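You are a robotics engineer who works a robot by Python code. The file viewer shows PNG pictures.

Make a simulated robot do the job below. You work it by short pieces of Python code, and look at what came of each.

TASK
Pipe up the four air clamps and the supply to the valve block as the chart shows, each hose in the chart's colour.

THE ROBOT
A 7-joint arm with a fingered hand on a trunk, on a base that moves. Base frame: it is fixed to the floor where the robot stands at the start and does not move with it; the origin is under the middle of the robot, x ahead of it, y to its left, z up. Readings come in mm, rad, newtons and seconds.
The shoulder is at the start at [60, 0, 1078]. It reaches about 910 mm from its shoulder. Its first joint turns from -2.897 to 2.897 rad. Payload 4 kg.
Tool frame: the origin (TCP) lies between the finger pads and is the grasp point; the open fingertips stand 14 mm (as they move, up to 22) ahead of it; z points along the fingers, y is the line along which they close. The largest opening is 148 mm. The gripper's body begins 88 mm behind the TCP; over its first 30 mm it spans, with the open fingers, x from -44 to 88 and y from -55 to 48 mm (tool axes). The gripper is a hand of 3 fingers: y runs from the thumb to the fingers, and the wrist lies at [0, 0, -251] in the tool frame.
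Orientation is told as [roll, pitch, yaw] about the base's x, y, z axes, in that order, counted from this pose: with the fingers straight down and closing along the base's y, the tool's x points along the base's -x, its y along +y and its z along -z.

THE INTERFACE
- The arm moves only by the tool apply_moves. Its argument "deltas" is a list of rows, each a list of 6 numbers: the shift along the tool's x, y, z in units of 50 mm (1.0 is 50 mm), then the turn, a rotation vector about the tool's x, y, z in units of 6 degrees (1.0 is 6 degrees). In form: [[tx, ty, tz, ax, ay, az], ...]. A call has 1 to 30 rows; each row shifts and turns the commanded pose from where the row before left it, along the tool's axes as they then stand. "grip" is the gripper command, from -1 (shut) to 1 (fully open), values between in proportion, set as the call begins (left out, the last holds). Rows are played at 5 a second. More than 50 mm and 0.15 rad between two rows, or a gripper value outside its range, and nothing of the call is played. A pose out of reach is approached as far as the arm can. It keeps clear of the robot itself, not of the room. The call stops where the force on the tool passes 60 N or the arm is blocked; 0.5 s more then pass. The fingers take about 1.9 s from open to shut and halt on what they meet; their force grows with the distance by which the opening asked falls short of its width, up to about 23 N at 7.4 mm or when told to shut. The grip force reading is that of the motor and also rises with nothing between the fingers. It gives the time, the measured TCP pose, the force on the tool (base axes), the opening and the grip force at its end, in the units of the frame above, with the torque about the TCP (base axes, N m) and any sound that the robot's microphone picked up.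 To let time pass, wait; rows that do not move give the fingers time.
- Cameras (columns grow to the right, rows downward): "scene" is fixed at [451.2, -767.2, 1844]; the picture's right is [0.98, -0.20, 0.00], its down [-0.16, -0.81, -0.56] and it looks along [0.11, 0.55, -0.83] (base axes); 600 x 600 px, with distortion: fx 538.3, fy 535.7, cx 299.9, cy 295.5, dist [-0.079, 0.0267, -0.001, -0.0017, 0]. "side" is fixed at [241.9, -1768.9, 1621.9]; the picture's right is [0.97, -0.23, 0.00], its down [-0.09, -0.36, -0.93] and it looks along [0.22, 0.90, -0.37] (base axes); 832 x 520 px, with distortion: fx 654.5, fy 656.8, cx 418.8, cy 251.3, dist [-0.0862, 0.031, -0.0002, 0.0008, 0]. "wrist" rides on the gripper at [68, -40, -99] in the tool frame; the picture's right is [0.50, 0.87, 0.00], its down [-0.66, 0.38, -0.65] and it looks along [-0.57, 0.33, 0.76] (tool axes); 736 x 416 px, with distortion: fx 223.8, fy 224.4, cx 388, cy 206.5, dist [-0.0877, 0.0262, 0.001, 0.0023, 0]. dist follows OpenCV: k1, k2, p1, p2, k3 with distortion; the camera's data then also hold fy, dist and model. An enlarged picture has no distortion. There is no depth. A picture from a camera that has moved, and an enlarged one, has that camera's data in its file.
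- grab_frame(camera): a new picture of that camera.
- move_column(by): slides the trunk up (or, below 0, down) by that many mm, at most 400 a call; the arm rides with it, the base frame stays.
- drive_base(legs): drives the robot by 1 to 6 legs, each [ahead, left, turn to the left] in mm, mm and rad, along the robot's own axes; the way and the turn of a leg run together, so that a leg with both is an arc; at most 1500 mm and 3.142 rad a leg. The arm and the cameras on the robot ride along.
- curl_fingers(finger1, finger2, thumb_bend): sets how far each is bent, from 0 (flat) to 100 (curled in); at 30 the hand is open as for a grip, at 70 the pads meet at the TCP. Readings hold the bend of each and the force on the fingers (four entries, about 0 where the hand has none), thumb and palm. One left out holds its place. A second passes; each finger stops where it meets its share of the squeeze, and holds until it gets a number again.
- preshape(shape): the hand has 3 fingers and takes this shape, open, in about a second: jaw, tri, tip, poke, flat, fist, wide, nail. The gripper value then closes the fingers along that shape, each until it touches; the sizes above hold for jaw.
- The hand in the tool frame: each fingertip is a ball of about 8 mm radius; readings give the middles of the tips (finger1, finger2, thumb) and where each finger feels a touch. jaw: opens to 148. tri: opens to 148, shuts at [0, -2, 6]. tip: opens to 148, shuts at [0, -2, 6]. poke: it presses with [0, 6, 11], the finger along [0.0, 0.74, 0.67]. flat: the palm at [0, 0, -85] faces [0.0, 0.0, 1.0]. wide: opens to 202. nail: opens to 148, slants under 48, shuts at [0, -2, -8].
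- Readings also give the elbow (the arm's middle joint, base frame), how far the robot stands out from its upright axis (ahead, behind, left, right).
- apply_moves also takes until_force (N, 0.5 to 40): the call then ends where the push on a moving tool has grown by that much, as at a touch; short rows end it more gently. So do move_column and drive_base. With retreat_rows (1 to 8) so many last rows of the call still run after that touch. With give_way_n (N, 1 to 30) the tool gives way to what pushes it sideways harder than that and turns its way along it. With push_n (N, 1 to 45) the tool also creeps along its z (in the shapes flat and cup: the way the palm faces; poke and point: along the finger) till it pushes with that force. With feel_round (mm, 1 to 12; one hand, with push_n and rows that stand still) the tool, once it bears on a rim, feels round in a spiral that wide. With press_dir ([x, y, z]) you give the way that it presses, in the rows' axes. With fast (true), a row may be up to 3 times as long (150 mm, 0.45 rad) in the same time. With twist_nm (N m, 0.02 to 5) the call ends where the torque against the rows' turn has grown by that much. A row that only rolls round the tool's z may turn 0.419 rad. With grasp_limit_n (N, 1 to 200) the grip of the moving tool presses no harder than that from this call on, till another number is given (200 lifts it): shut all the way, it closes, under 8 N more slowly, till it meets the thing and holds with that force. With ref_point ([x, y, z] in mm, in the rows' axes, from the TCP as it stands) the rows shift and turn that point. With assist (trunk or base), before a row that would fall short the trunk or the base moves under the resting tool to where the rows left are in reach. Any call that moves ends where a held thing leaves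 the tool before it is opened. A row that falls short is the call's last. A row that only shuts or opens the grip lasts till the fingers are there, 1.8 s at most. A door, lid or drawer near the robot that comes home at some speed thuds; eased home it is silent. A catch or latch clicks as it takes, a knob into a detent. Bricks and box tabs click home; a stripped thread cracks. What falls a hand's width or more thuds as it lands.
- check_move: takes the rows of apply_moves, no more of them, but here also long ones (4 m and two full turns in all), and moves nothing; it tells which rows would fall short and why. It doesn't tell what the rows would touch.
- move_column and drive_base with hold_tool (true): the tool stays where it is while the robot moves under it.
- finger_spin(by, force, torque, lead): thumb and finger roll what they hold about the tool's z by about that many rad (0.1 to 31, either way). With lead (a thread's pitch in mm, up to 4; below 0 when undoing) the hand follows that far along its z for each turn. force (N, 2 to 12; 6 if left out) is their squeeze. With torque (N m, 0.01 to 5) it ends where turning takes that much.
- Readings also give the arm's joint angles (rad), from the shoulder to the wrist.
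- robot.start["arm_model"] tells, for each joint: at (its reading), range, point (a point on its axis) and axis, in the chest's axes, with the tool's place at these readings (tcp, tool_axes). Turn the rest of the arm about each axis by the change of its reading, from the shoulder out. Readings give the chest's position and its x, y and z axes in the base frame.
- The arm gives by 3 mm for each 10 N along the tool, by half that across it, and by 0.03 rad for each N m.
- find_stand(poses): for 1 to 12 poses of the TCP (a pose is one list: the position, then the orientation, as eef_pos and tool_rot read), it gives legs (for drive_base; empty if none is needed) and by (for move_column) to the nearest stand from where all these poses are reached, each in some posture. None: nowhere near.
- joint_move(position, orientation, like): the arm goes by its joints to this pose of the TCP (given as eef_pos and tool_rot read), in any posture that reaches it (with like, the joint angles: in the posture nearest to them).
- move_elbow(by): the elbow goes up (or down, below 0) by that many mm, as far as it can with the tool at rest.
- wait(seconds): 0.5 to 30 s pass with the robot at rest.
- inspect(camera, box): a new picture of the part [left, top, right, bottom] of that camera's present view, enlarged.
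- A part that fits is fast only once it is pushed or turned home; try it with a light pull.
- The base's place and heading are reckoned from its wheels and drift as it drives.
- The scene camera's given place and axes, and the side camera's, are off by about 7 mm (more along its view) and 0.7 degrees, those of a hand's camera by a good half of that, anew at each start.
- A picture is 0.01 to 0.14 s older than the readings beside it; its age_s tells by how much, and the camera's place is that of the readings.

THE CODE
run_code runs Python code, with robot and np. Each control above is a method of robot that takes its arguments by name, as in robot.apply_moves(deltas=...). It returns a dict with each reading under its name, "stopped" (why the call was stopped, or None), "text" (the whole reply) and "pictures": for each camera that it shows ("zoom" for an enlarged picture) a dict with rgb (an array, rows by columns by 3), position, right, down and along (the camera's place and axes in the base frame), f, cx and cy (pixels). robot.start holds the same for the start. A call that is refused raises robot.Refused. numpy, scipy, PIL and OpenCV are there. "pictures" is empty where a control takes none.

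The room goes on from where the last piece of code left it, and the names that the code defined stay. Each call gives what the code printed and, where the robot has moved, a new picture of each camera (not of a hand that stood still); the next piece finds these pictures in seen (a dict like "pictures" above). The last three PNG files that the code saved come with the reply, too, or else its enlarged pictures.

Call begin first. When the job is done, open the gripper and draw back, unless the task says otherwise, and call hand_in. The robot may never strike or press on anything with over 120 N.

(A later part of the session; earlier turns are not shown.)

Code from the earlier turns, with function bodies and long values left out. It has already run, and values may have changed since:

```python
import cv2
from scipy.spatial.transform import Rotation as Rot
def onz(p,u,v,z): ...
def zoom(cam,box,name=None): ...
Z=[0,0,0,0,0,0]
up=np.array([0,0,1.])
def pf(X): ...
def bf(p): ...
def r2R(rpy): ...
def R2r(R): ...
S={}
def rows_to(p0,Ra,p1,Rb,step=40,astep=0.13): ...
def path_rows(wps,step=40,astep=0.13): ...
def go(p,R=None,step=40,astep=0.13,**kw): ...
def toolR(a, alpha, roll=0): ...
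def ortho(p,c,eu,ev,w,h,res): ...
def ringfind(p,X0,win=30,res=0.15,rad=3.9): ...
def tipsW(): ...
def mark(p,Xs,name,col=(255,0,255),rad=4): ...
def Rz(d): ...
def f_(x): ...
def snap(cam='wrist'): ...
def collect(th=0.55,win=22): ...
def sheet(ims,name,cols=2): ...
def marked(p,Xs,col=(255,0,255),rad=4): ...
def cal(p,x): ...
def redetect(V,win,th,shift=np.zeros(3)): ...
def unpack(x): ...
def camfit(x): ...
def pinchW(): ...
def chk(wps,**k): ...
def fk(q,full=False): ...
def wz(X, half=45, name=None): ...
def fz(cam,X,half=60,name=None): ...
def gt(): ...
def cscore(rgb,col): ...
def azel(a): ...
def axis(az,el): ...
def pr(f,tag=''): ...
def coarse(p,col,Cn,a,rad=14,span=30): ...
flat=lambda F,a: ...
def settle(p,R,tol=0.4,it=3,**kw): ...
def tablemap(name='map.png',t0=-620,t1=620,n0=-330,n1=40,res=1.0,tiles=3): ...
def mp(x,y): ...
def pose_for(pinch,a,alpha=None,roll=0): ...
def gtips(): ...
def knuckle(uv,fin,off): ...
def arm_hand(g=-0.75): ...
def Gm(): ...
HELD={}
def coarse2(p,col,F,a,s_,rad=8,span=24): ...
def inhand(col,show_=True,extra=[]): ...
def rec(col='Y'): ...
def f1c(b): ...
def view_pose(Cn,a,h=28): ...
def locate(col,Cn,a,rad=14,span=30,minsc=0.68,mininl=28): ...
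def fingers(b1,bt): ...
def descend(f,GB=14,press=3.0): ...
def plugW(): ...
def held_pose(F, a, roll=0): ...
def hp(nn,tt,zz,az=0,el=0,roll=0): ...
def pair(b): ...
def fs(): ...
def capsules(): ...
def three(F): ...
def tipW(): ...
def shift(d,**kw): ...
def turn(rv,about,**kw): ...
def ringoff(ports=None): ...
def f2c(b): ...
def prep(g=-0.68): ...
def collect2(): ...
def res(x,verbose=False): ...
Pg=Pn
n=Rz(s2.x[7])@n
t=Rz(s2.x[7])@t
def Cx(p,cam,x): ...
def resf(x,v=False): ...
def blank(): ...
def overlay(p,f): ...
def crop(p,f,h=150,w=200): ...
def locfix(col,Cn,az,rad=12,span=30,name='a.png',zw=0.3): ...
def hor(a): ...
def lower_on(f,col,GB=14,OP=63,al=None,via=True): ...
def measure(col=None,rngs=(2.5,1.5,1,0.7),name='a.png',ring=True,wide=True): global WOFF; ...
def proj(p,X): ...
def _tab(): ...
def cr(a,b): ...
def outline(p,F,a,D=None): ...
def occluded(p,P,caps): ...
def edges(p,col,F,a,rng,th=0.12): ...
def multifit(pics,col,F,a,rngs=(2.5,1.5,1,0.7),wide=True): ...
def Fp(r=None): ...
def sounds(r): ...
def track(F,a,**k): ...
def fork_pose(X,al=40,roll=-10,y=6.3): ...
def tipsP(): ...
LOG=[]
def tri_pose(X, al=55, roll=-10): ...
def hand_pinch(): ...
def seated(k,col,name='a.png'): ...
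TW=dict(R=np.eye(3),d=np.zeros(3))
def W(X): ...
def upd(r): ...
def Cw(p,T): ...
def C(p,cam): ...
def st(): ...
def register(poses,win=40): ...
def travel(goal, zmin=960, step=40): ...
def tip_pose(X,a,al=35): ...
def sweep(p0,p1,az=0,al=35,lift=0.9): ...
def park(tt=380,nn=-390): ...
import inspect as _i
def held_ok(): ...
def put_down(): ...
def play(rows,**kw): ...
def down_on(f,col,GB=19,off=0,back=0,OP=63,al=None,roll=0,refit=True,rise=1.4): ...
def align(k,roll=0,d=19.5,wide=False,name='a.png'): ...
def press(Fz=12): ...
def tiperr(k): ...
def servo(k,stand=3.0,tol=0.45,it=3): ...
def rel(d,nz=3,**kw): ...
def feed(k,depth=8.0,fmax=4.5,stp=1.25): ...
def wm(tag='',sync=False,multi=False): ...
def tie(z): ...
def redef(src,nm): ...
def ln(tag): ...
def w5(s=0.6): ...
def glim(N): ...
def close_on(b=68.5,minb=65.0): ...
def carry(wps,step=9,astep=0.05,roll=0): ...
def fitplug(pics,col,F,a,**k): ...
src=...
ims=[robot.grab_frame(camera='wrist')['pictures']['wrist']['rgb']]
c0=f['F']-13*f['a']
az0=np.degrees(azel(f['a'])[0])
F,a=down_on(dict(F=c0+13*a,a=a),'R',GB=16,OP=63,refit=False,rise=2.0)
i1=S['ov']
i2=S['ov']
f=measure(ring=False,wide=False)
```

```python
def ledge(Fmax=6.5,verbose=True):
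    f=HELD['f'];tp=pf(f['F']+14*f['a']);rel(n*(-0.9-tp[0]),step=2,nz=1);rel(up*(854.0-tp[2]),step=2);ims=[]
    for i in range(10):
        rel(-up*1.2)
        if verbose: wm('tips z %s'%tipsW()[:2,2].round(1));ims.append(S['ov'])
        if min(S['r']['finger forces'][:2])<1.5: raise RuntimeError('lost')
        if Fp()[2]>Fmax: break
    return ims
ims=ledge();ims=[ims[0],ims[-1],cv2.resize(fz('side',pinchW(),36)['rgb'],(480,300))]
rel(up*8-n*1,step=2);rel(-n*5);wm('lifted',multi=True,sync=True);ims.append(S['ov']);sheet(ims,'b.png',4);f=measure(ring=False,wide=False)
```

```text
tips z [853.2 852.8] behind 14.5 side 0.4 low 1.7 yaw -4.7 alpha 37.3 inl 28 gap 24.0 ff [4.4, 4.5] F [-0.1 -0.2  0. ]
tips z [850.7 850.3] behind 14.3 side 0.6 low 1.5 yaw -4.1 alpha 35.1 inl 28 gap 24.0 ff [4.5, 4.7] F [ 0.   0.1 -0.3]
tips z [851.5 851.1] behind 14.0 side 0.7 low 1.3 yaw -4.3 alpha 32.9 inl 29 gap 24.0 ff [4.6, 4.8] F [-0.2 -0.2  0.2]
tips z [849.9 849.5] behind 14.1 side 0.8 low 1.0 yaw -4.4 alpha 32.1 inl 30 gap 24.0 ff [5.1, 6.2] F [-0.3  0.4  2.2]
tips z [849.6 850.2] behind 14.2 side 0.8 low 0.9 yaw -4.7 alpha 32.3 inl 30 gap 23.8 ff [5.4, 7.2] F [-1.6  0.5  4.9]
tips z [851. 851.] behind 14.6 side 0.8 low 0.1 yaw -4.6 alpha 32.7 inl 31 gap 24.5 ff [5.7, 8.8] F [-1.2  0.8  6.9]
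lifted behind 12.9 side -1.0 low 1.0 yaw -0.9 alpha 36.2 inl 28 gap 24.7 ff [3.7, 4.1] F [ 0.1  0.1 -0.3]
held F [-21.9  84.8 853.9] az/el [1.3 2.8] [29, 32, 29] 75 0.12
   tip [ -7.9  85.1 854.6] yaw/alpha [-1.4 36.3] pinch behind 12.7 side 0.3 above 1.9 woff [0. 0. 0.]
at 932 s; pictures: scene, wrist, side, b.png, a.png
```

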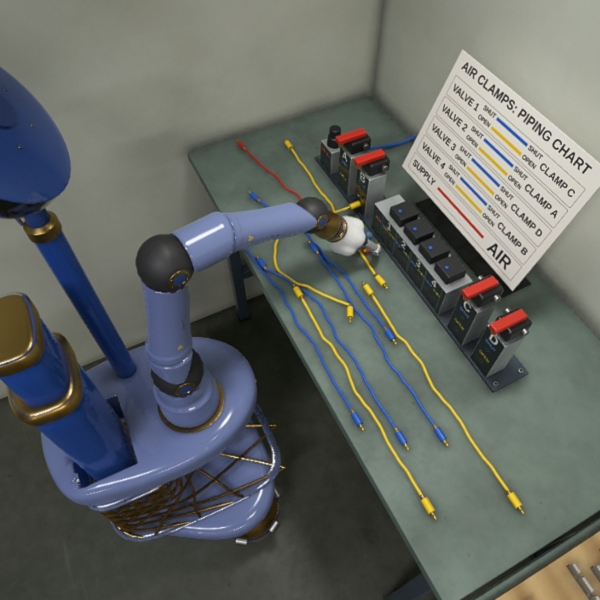

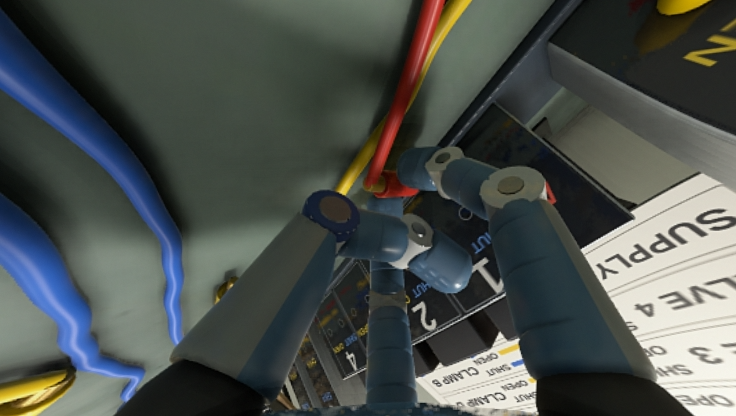

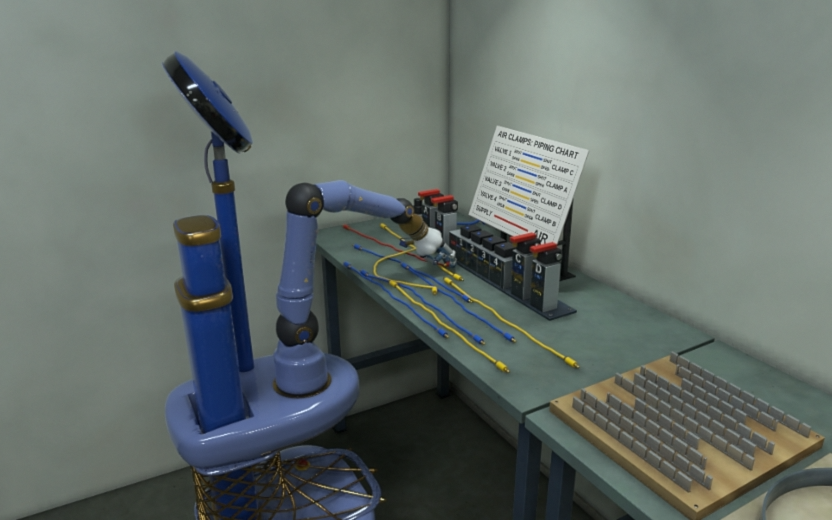

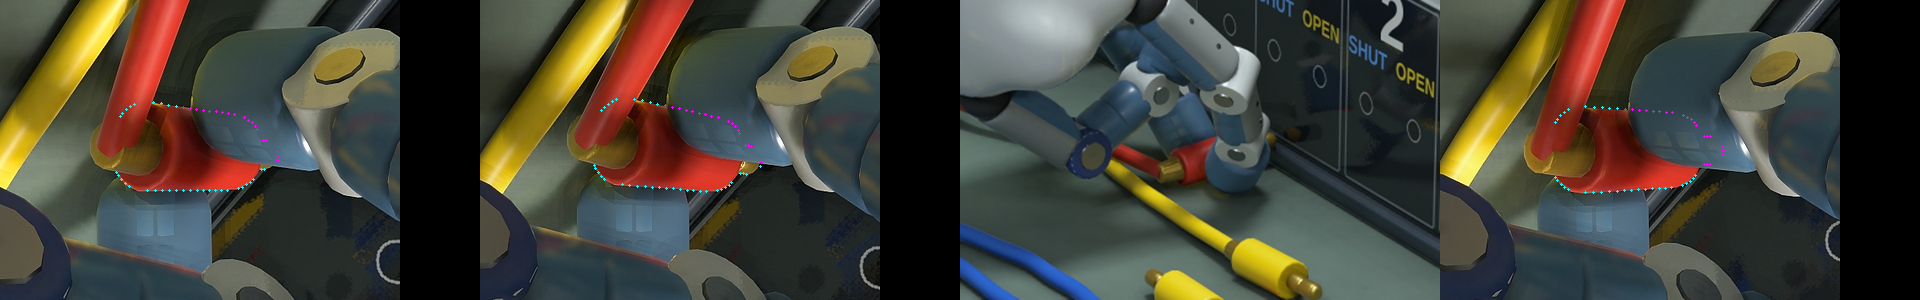

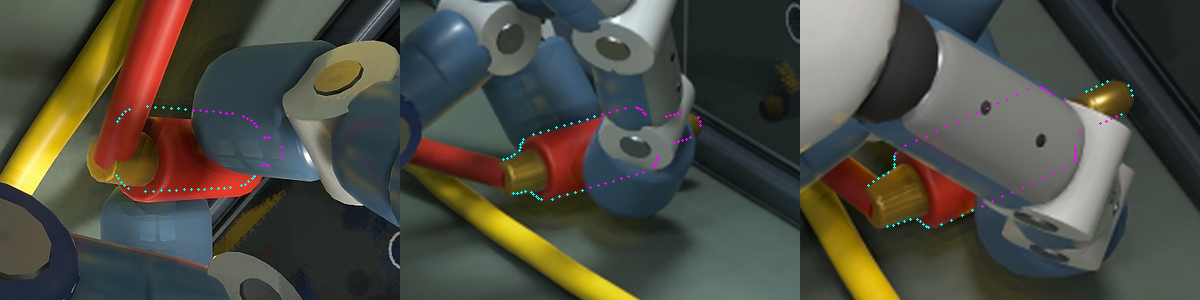

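```python
def multifit(pics,col,F,a,rngs=(2.5,1.5,1,0.7),wide=True):
    s_=np.cross(up,a);s_/=np.linalg.norm(s_);u_=np.cross(a,s_);c=F-13*a;best=None
    for da,dz,pit,yw in ([(0,0,0,0),(-3,0,0,0),(3,0,0,0),(0,0,7,0),(0,0,-7,0),(0,0,15,0),(0,0,0,7),(0,0,0,-7),(0,1.5,0,0),(0,-1.5,0,0)] if wide else [(0,0,0,0),(0,0,5,0),(0,0,-5,0)]):
        a2=a+np.tan(np.radians(pit))*u_+np.tan(np.radians(yw))*s_;a2/=np.linalg.norm(a2)
        f=fitplug(pics,col,c+dz*u_+(13+da)*a2,a2,rngs=rngs,woff=1.0)
        if best is None or f['inl']>best['inl']: best=f
    return best
def crop(p,f,h=150,w=200,_c=crop):
    g=dict(f)
    if p.get('cam')=='wrist' and 'w' in f: g['F']=f['F']-f['w']
    return _c(p,g,h,w)
rel(up*3-n*4,grasp_limit_n=200);w5(1);wm('firm',sync=True)
carry([(-28,100,872,0),(-27,120,884,0)],step=6);wm(sync=True);f=measure(wide=True);print(tiperr('AIR').round(1))
```

```text
firm behind 11.5 side -1.5 low 0.8 yaw -0.8 alpha 37.6 inl 25 gap 25.0 ff [3.7, 3.9] F [ 0.1 -0.2 -0.3]
(-28, 100, 872, 0) F [ 0.5  0.1 -0.1] ff [3.7, 3.9] gap 24.8
(-27, 120, 884, 0) F [ 0.5  0.1 -0.9] ff [3.7, 3.9] gap 24.8
 behind 11.3 side -1.3 low 0.5 yaw 1.7 alpha 36.1 inl 27 gap 24.8 ff [3.7, 3.9] F [ 0.5  0.1 -0.9]
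held F [-25.2 118.1 882. ] az/el [1.3 1.1] [27, 31, 28] 81 0.08
   tip [-11.2 118.4 882.3] yaw/alpha [ 0.5 36.4] pinch behind 13.8 side -1.5 above 1.0 woff [-0.1 -0.2 -1.4]
[-11.2  -1.7  -1.7]
at 937 s; pictures: scene, wrist, side, a.png
```

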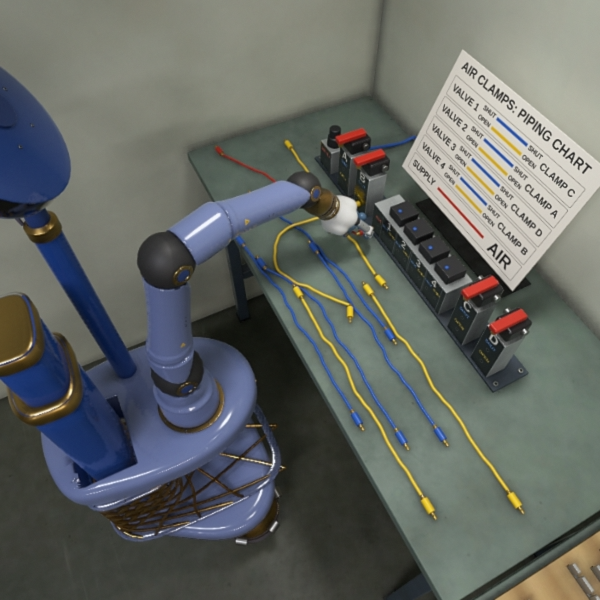

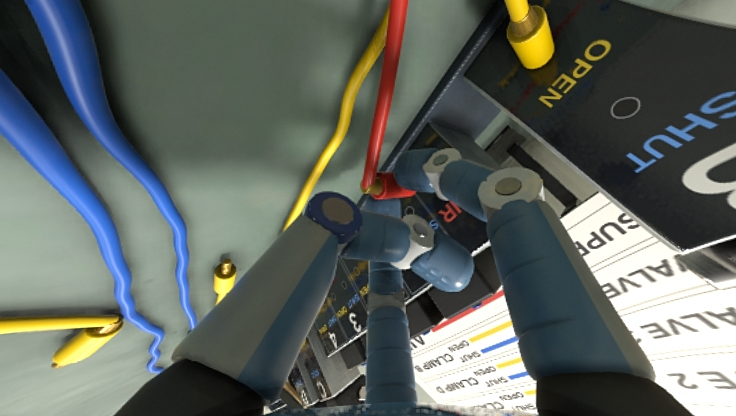

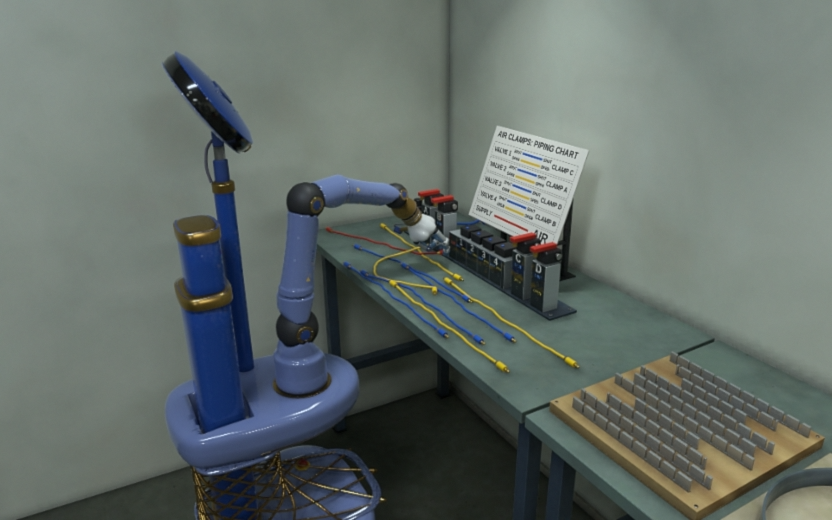

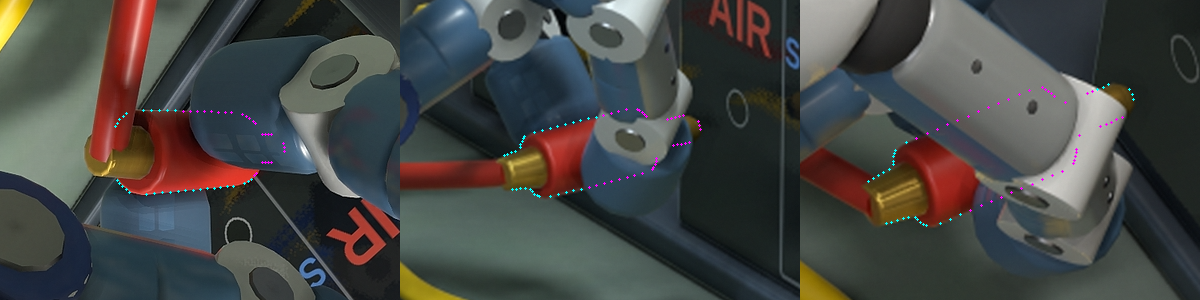

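```python
servo('AIR',stand=2.5)
def feed(k,depth=8.0,fmax=4.5,stp=1.25,look=False,nmax=16):
    upd(robot.wait(seconds=1.0));F0=Fp();x=tiperr(k)[0];lat=np.zeros(2)
    for i in range(nmax):
        rel(n*stp+lat[0]*t+lat[1]*up,nz=4);x+=stp;Fv=Fp()-F0;ff=S['r']['finger forces'][:2]
        if look and x>0: wm('  x %.1f'%x)
        else: print('  x %.1f'%x,'F',Fv.round(1),'ff',ff)
        if min(ff)<1.5: raise RuntimeError('lost')
        if x+0.8*Fv[0]>=depth or -Fv[0]>fmax: break
        lat=np.clip(Fv[1:]*0.3,-0.5,0.5)*(np.abs(Fv[1:])>0.7)
    return x,Fv
x,Fv=feed('AIR',depth=5,fmax=3.2,stp=0.7,look=True);f=measure(wide=True);print(tiperr('AIR').round(1))
```

```text
held F [-15.9 119.7 884.6] az/el [1.3 1.5] [26, 30, 28] 80 0.08
   tip [ -2. 120. 885.] yaw/alpha [ 0.4 36.1] pinch behind 14.5 side -0.5 above 2.5 woff [-0.1  1.   0.5]
   err [-2.  -0.1  1. ]
held F [-17.  120.  884.4] az/el [1.3 1.5] [29, 32, 30] 86 0.08
   tip [ -3.  120.4 884.7] yaw/alpha [ 0.4 36.1] pinch behind 13.3 side -1.3 above 1.2 woff [-0.3  0.6 -1.2]
   err [-3.   0.2  0.8]
held F [-15.9 119.7 884.1] az/el [1.2 1.6] [29, 32, 28] 85 0.08
   tip [ -1.9 120.  884.5] yaw/alpha [ 0.4 36. ] pinch behind 13.6 side -1.3 above 1.6 woff [-0.  -0.  -0.2]
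   err [-1.9 -0.2  0.6]
  x -1.2 F [ 0.1 -0.1 -0.2] ff [3.8, 3.8]
  x -0.5 F [-0.1  0.   0.2] ff [3.7, 3.8]
  x 0.2 behind 11.5 side -1.6 low 0.7 yaw 0.8 alpha 36.2 inl 27 gap 24.8 ff [3.6, 3.9] F [ 0.2 -0.2  0. ]
  x 0.9 behind 11.4 side -1.5 low 0.6 yaw 0.1 alpha 35.9 inl 28 gap 24.8 ff [3.7, 3.8] F [-0.2 -0.1 -0.3]
  x 1.6 behind 11.4 side -1.5 low 0.6 yaw 0.0 alpha 36.0 inl 27 gap 24.8 ff [3.7, 3.8] F [-0.  -0.   0.1]
  x 2.3 behind 11.4 side -1.5 low 0.6 yaw 0.3 alpha 35.9 inl 28 gap 24.8 ff [3.7, 3.8] F [ 0.1  0.2 -0.3]
  x 3.0 behind 11.4 side -1.4 low 0.7 yaw 0.7 alpha 36.8 inl 27 gap 24.8 ff [3.7, 3.8] F [-0.1 -0.2  0.2]
  x 3.7 behind 11.1 side -1.5 low 0.7 yaw 1.3 alpha 36.4 inl 27 gap 24.8 ff [3.8, 3.9] F [-0.7  0.  -0.2]
  x 4.4 behind 10.9 side -1.5 low 0.7 yaw 1.9 alpha 35.8 inl 27 gap 24.8 ff [4.0, 3.9] F [-1.   0.2  0. ]
  x 5.1 behind 10.9 side -1.5 low 0.7 yaw 1.7 alpha 35.4 inl 27 gap 24.8 ff [4.0, 3.9] F [-1. -0.  0.]
  x 5.8 behind 10.1 side -1.6 low 0.7 yaw 0.8 alpha 35.4 inl 25 gap 24.1 ff [4.0, 3.9] F [-2.1 -0.2  0.2]
  x 6.5 behind 10.0 side -1.5 low 0.7 yaw 2.2 alpha 34.8 inl 26 gap 24.1 ff [4.2, 3.9] F [-2.2  0.1  0.1]
  x 7.2 behind 9.5 side -1.5 low 0.8 yaw 1.2 alpha 35.8 inl 27 gap 26.1 ff [4.2, 4.0] F [-2.8 -0.1  0.2]
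  x 7.9 behind 9.3 side -1.7 low 1.1 yaw 1.7 alpha 36.4 inl 27 gap 26.1 ff [4.1, 4.0] F [-3.  -0.2 -0.2]
held F [ -9.2 119.6 883.9] az/el [2. 1.] [29, 32, 24] 82 0.1
   tip [  4.8 120.1 884.1] yaw/alpha [ 1.1 36.6] pinch behind 11.8 side -1.8 above 1.0 woff [ 0.1 -0.7 -0.6]
[4.8 0.  0.2]
at 957 s; pictures: scene, wrist, side, a.png
```

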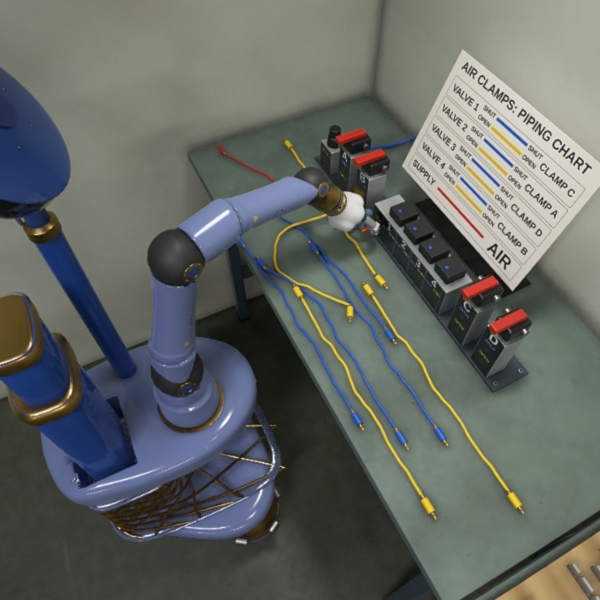

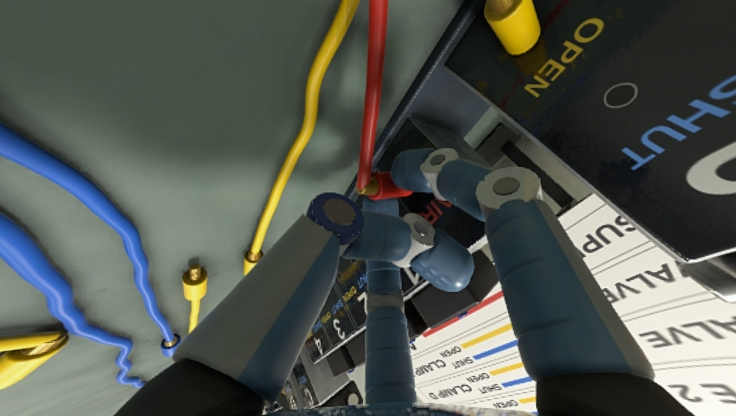

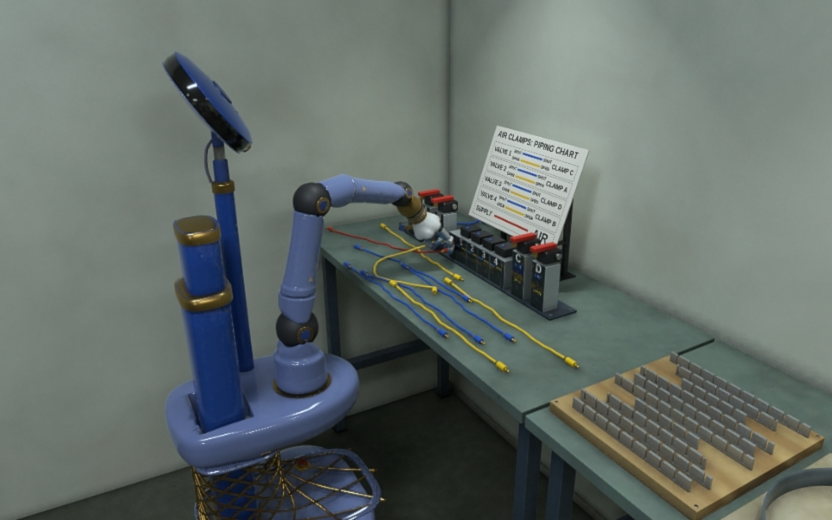

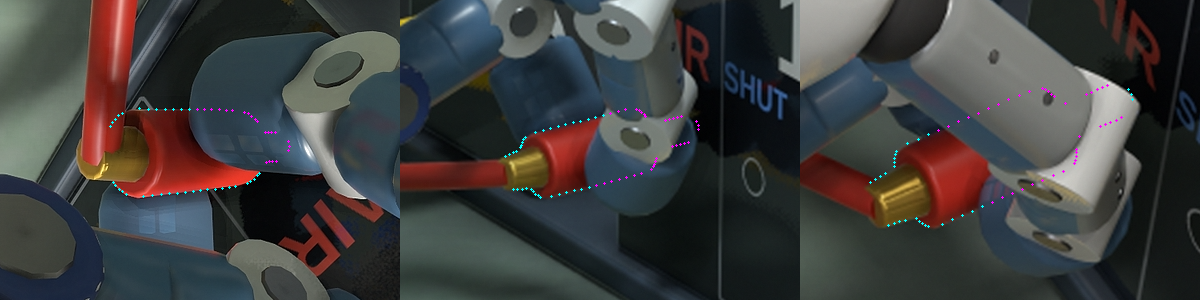

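```python
for i in range(5):
    rel(n*1.0,nz=4);wm(' step')
    if min(S['r']['finger forces'][:2])<1.5 or Fp()[0]<-5: break
f=measure(wide=False);print(tiperr('AIR').round(1))
```

```text
step behind 8.8 side -1.0 low 0.7 yaw 7.3 alpha 33.0 inl 26 gap 25.0 ff [4.2, 4.1] F [-4.  -0.2  0.2]
 step behind 8.8 side -0.8 low 0.6 yaw 9.8 alpha 30.9 inl 25 gap 25.0 ff [4.2, 4.2] F [-4.1 -0.   0.1]
 step behind 8.3 side -1.8 low 1.4 yaw 1.6 alpha 36.6 inl 28 gap 25.4 ff [4.2, 4.2] F [-3.1 -0.3  0.2]
 step behind 8.0 side -1.5 low 1.4 yaw 2.6 alpha 37.2 inl 28 gap 25.4 ff [4.5, 4.1] F [-3.1  0.7  0.1]
 step behind 7.3 side -1.6 low 1.2 yaw 1.5 alpha 35.7 inl 29 gap 25.4 ff [4.9, 4.0] F [-4.7  0.4  0.4]
held F [ -6.1 119.7 883.6] az/el [2.6 2.1] [32, 34, 27] 89 0.07
   tip [  7.9 120.3 884.1] yaw/alpha [ 1.8 35.5] pinch behind 10.8 side -1.5 above 1.1 woff [-0.  -0.5 -1.1]
[7.9 0.2 0.2]
at 963 s; pictures: scene, wrist, side, a.png
```

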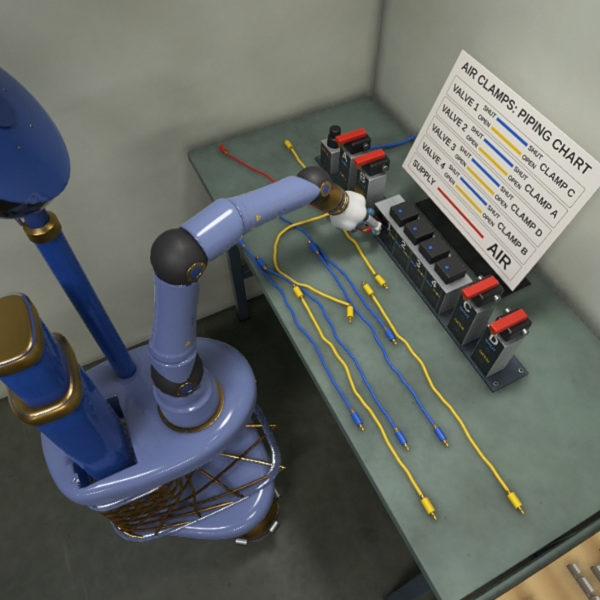

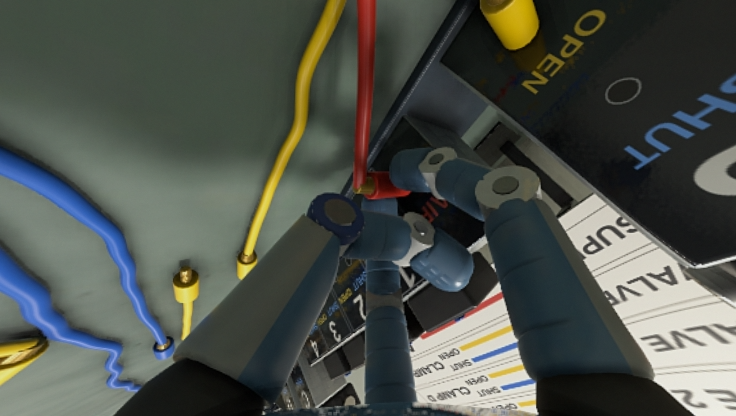

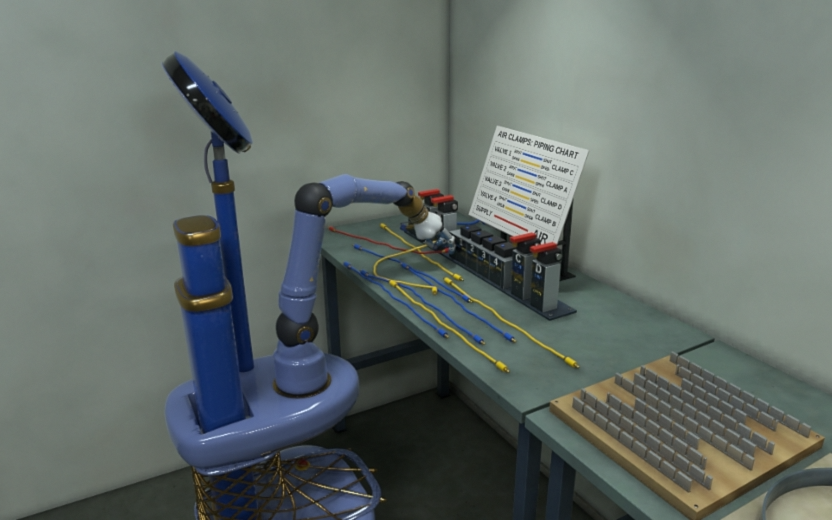

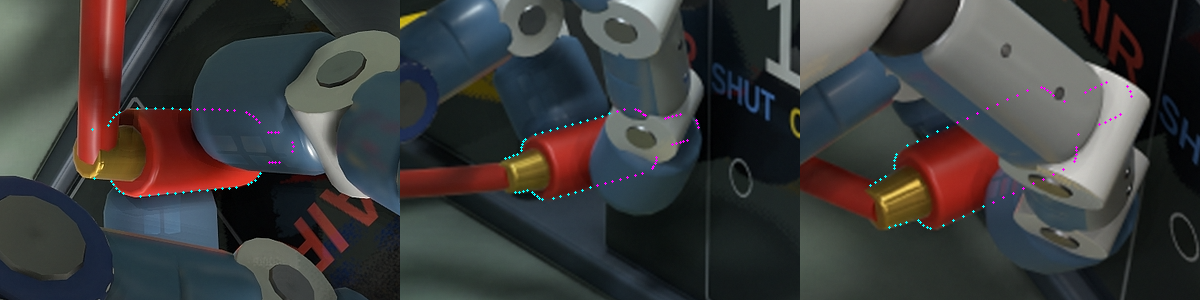

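```python
def let_go(side=0):
    for i in range(4):
        if Fp()[0]>-0.9: break
        rel(-n*min(2.0,-Fp()[0]*0.75),nz=4)
    print('unloaded',Fp().round(1));S['holding']=False;pair(63.5)
    rel(up*14-n*3+side*t,step=4,nz=0);rel(up*25-n*22,step=12,nz=0)
def where(k,col,name='a.png',ds=(0,3,6,9)):
    pics=[fz('scene',Pg[k]-16*n,50),fz('side',Pg[k]-16*n,40)];best=None
    for p_,c in zip(pics,('scene','side')): p_['caps']=capsules()
    for d in ds:
        f=fitplug(pics,col,Pg[k]-d*n,n,prior=lambda F,a:[(F+14*a-Pg[k])@t*0.5,(F+14*a-Pg[k])[2]*0.5],rngs=(2,1.2,0.7))
        if best is None or f['inl']>best['inl']: best=f
    pr(best,k)
    if name: sheet([crop(p_,best) for p_ in pics],name)
    return best
let_go();go(S['p']+up*40-n*40);f=where('AIR','R')
```

```text
unloaded [ 0.1  0.3 -0.4]
AIR F [ -5.9 119.6 883.7] az/el [1.7 0.8] [65, 58] 115 0.07
at 969 s; pictures: scene, wrist, side, a.png
```

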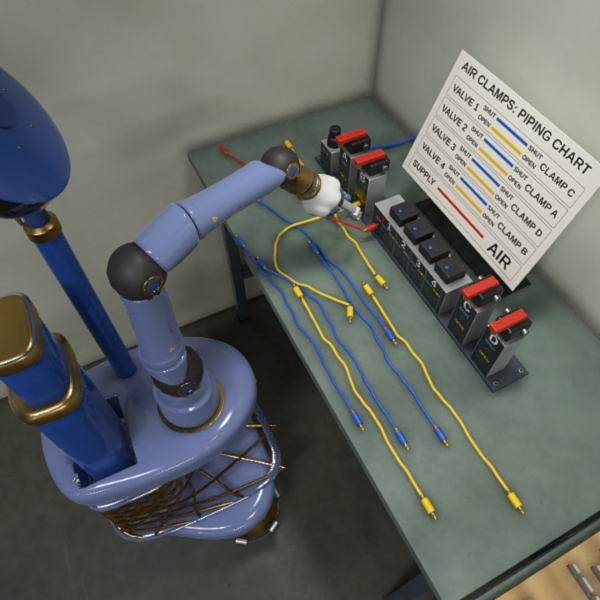

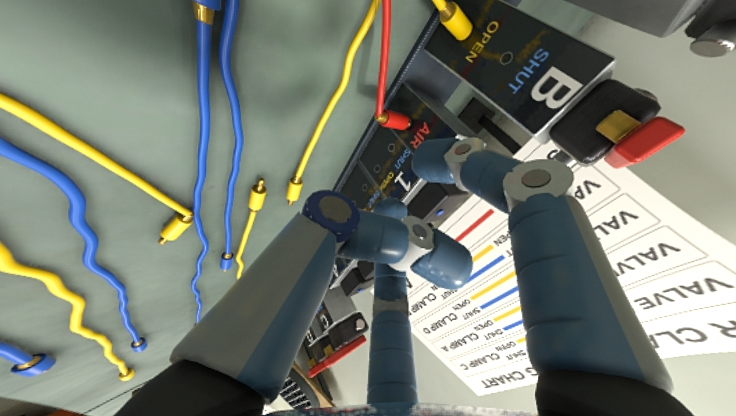

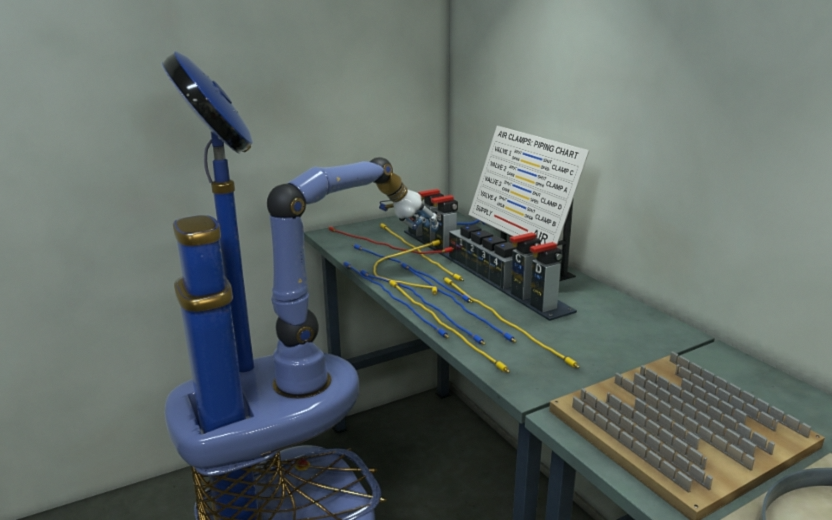

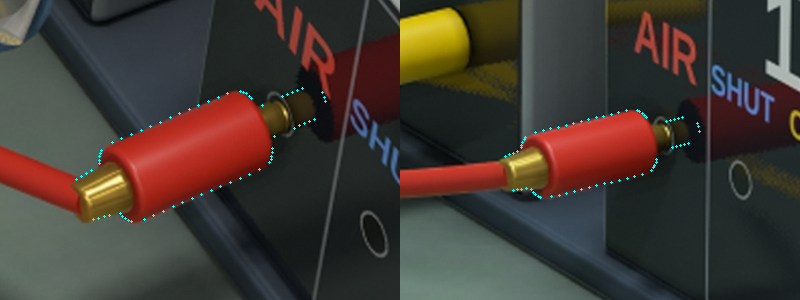

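```python
def tri_on(F,roll=0,al=55,back=30.5,dz=0.0,op=-0.55):
    upd(robot.apply_moves(deltas=[Z]*2,grip=op,grasp_limit_n=200));S['holding']=False
    X=F-back*n+dz*up;uu=Rot.from_rotvec(n*np.radians(roll)).apply(up)
    P_=[tri_pose(X-25*n+45*uu,al,roll),tri_pose(X-5*n+15*uu,al,roll),tri_pose(X,al,roll)]
    tx=robot.check_move(deltas=path_rows(P_,step=150,astep=0.4))['text']
    if 'every row' not in tx: raise RuntimeError(tx)
    r=go(*P_[0],step=30)
    if r['stopped']: raise RuntimeError('stop')
    go(*P_[1],step=10);r=go(*P_[2],step=4,until_force=4);w5()
    print('open tips',(pf(tipsW())-pf(F)).round(1).tolist(),'F',Fp().round(1))
    upd(robot.apply_moves(deltas=[Z]*4,grip=-1));w5()
    print('shut tips',(pf(tipsW())-pf(F)).round(1).tolist(),'F',Fp().round(1),'ff',S['r']['finger forces'],'w',S['r']['gripper_width'])
tri_on(f['F'],roll=0)
sheet([cv2.resize(z['rgb'],(600,450)) for z in (fz('side',f['F']-25*n,40),fz('scene',f['F']-25*n,45),wz(f['F']-25*n,40))],'a.png',3)
```

```text
open tips [[-16.0, -0.0, 20.3], [-36.8, -20.9, -9.1], [-38.0, 19.9, -9.2]] F [ 0.1 -0.4  1. ]
shut tips [[-24.0, 0.0, 12.0], [-35.4, -12.1, -5.8], [-34.8, 9.5, -2.2]] F [0.6 1.2 2.1] ff [4.7, 1.5, 0.0, 0.0, 0.0, 0.0] w 10.0
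at 978 s; pictures: scene, wrist, side, a.png
```

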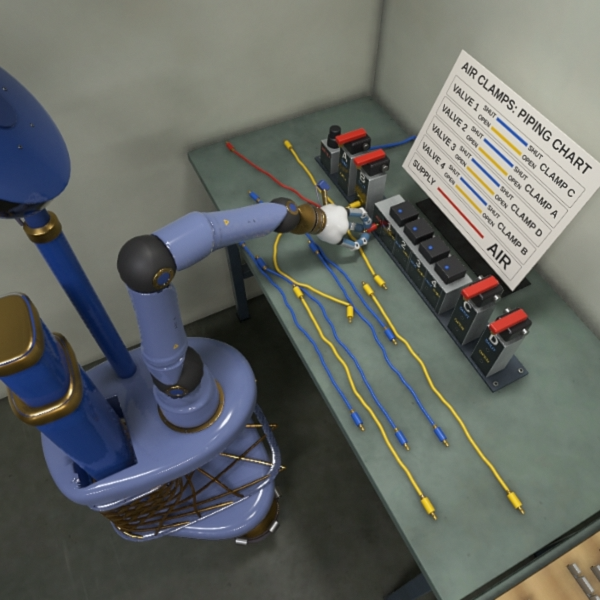

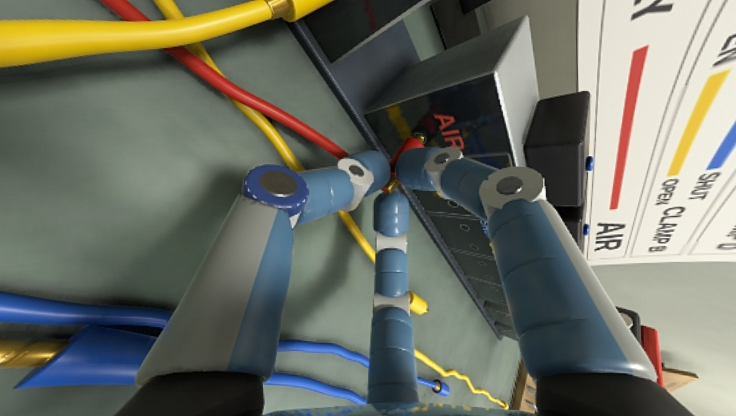

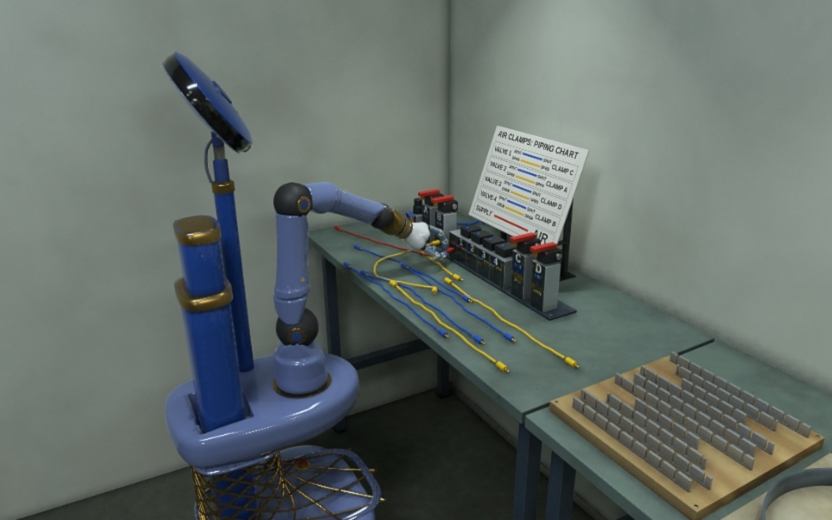

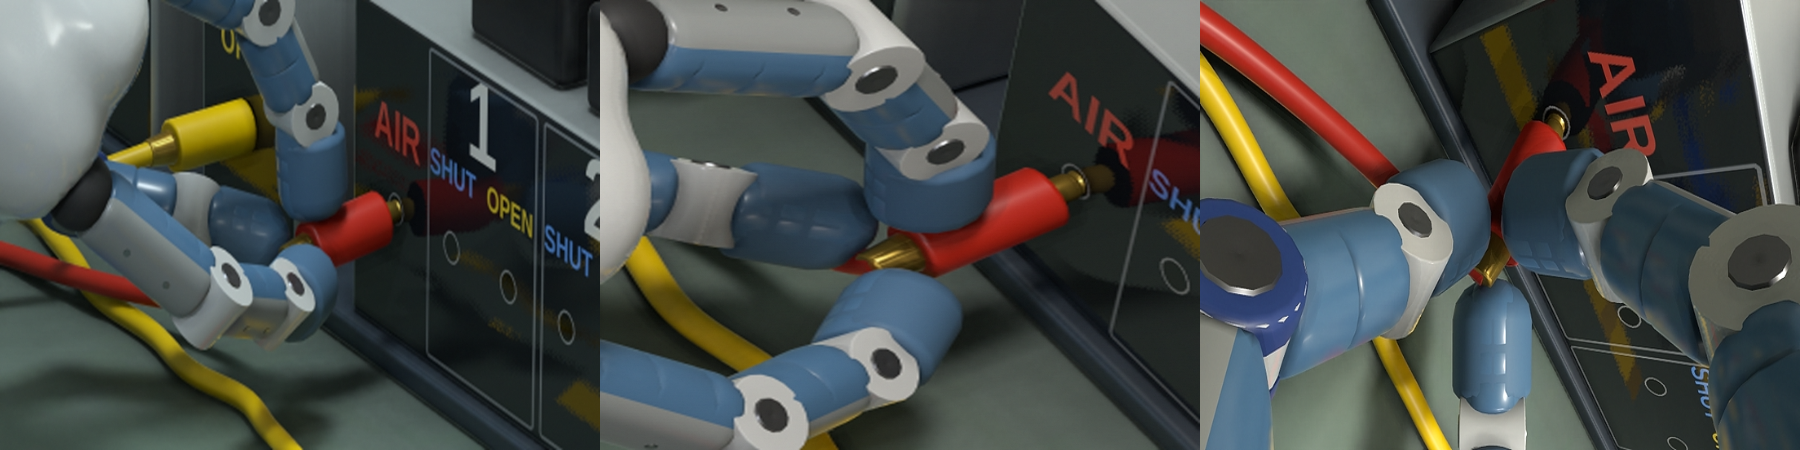

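```python
upd(robot.apply_moves(deltas=[Z]*2,grip=-0.7));rel(-n*4-up*1);upd(robot.apply_moves(deltas=[Z]*4,grip=-1));w5()
print('shut tips',(pf(tipsW())-pf(f['F'])).round(1).tolist(),'F',Fp().round(1),'ff',S['r']['finger forces'],'w',S['r']['gripper_width'])
def shove(k,fmax=26,stp=1.8,nmax=16):
    lat=np.zeros(2);nl=len(LOG)
    for i in range(nmax):
        rel(n*stp+lat[0]*t+lat[1]*up,nz=3);Fv=Fp();T=pf(tipsW())-pf(Pg[k])
        print('  F',Fv.round(1),'tips n',T[:,0].round(1),'r',np.hypot(T[:,1],T[:,2]).round(1),'ff',[S['r']['finger forces'][j] for j in (0,1,4)])
        if len(LOG)>nl: return True
        if -Fv[0]>fmax: break
        lat=np.clip(Fv[1:]*0.15,-0.7,0.7)*(np.abs(Fv[1:])>1.0)
    return False
ok=shove('AIR');print(ok)
sheet([cv2.resize(z['rgb'],(600,450)) for z in (fz('side',f['F']-25*n,40),fz('scene',f['F']-25*n,45),wz(f['F']-25*n,40))],'a.png',3)
```

```text
shut tips [[-28.5, -0.7, 6.7], [-39.9, -11.7, -5.2], [-35.4, 3.7, -2.8]] F [-1.7  0.8  3.3] ff [6.0, 2.0, 0.1, 0.0, 0.0, 0.1] w 1.3
  F [-4.8  0.3  3.4] tips n [-33.9 -45.4 -40.8] r [ 6.6 13.2  4.5] ff [7.0, 3.0, 0.0]
  F [-8.5  0.   2.8] tips n [-33.7 -43.9 -39.3] r [ 8.3 12.3  3.2] ff [0.0, 5.0, 0.1]
  F [-10.4  -0.9   2. ] tips n [-33.6 -43.9 -39.3] r [ 7.5 12.2  3.8] ff [0.0, 6.6, 0.0]
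  F [-12.8  -0.9   2.2] tips n [-32.8 -42.5 -37.7] r [ 8.8 11.1  4. ] ff [0.0, 8.0, 0.0]
  F [-14.9  -1.    2.4] tips n [-31.1 -41.2 -35.9] r [ 9.3 10.9  4.3] ff [0.0, 9.2, 0.0]
  F [-18.9  -2.2   2.4] tips n [-31.3 -40.8 -35.2] r [ 8.7 12.5  4.1] ff [0.1, 11.8, 0.0]
  F [-21.7  -1.9   2.5] tips n [-31.6 -41.1 -35.5] r [ 8.6 12.8  3.9] ff [0.0, 12.5, 11.3]
  F [-25.6  -2.2   1.8] tips n [-31.3 -40.8 -35.5] r [ 8.7 12.6  5.3] ff [0.1, 12.3, 14.0]
  F [-25.5   1.    3. ] tips n [-29.5 -36.9 -34.8] r [ 9.1 11.5  6.2] ff [0.1, 5.0, 23.9]
  F [-28.5   0.8   3.5] tips n [-28.9 -36.4 -34.3] r [10.9 10.5  7.2] ff [0.0, 8.4, 26.1]
False
at 992 s; pictures: scene, wrist, side, a.png
```

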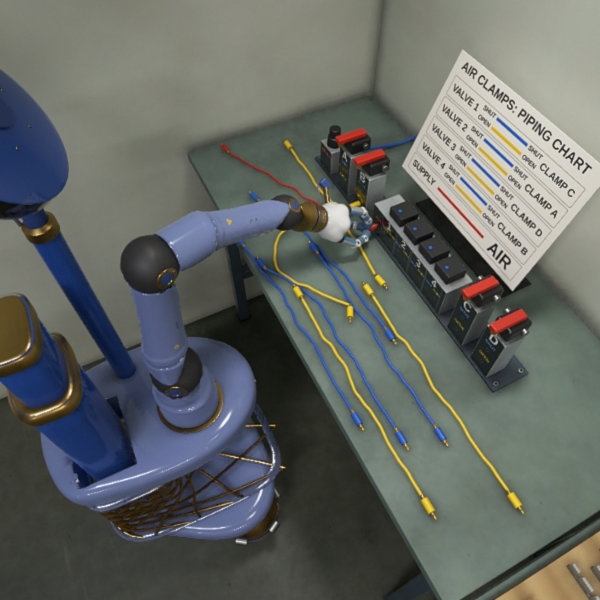

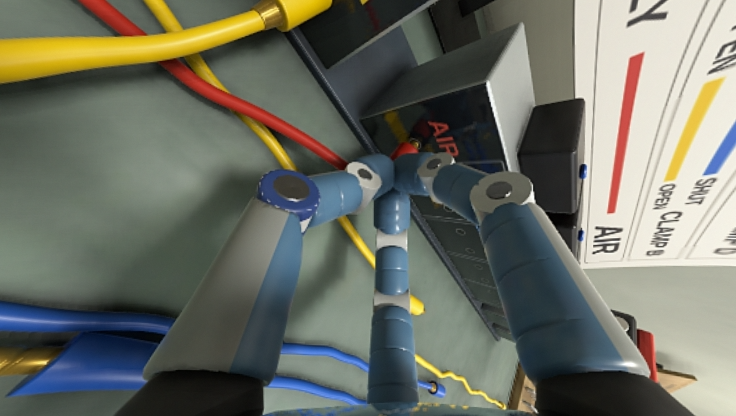

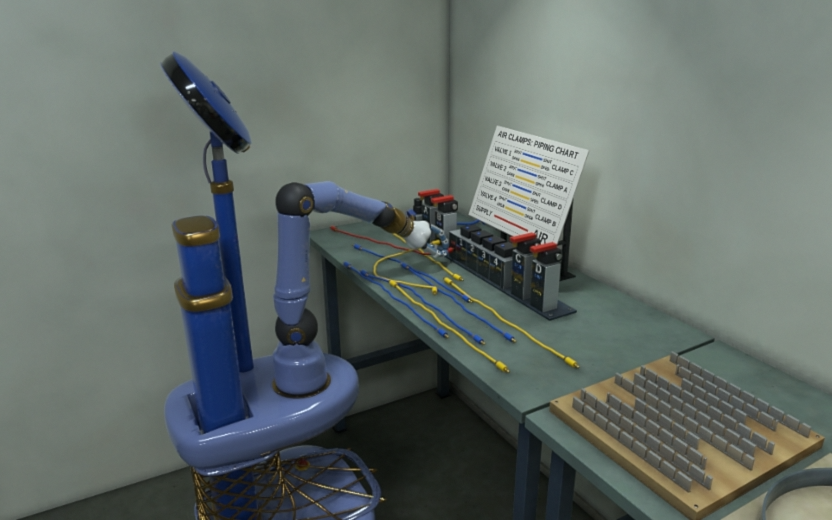

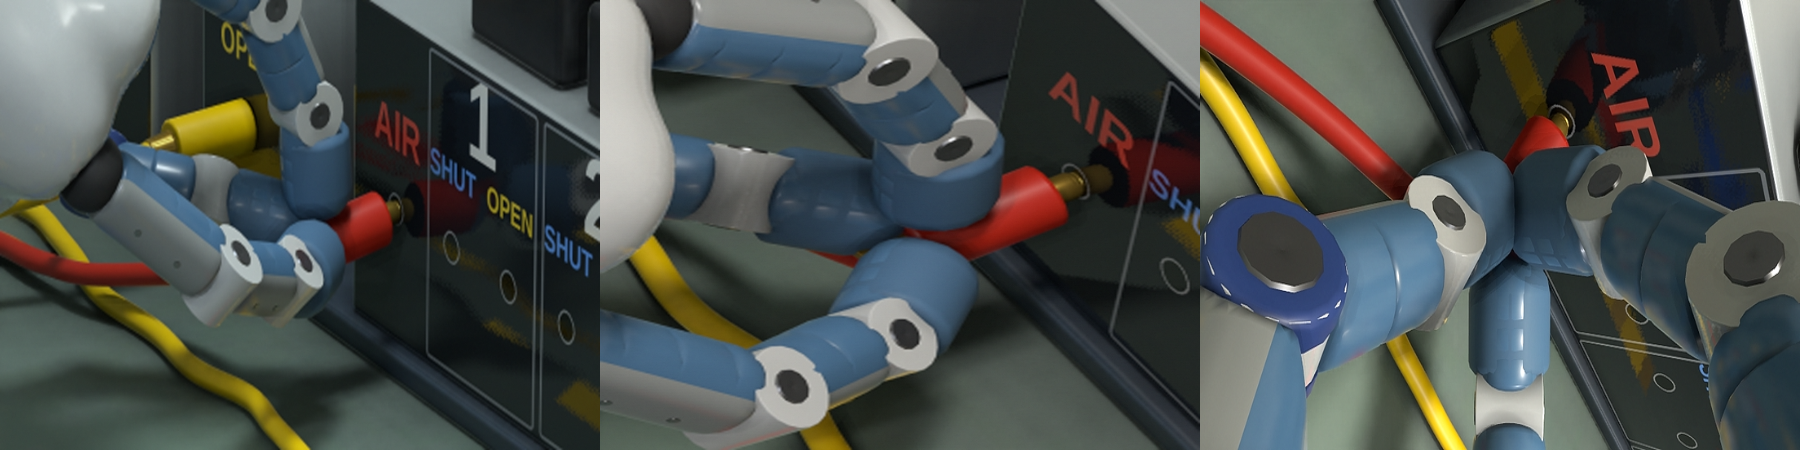

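```python
def Mp(k):
    r=S['r'];F=TW['R']@np.array(r.get('mean force',r['force']));M=TW['R']@np.array(r['moment'])*1000+np.cross(S['p']-(Pg[k]+3*n),F);return np.array([M@n,M@t,M[2]])
print(S['r']['text'][:700])
for i in range(3): w5(1);print(Fp().round(1),Mp('AIR').round(0),S['r']['moment'])
f2=where('AIR','R')
```

```text
time: 991.7
eef_pos: [741.9, 61.7, 890.9]
tool_rot: [0.611, 0.781, -2.073]
force: [-28.4, -6.9, 3.6]
mean force: [-27.52, -7.32, 3.51]
moment: [-0.05, 0.24, 0.06]
gripper_width: 3.0
grasp_force: 4.8
shape: jaw
bend: [70.0, 67.0, 70.0]
finger forces: [0.0, 8.4, 0.1, 0.1, 26.1, 0.0]
fingertips: [[6.1, 4.7, 4.3], [-11.6, 7.2, 5.2], [0.4, -5.8, 5.0]]
touch: [-, [-9.2, 2.3, 9.3], [-0.7, -3.3, 9.5]]
joint angles: [0.339, -0.017, 0.705, 2.042, -0.96, 0.333, 2.196]
elbow: [300.6, -176.7, 1144.8]
joints allow a turn about the tool's z of: [0.698, -5.236]
trunk travel left (down, up): [-243.0, 347.0]
robot x, y, heading: [219.0, -215.3, 0.263]
stands out: [596.0, 331.0, 324.0, 318.0]
chest position: [
[-29.3   1.2   3.5] [-20. 151.  32.] [-0.08, 0.21, 0.03]
[-29.    1.2   3.4] [ 29. 174.  11.] [-0.04, 0.25, 0.01]
[-28.7   0.9   3.6] [-34. 170.   5.] [-0.1, 0.22, -0.01]
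AIR F [ -5.2 119.9 882.5] az/el [1.1 5.6] [32, 29] 53 0.13
at 995 s; pictures: scene, wrist, side, a.png
```

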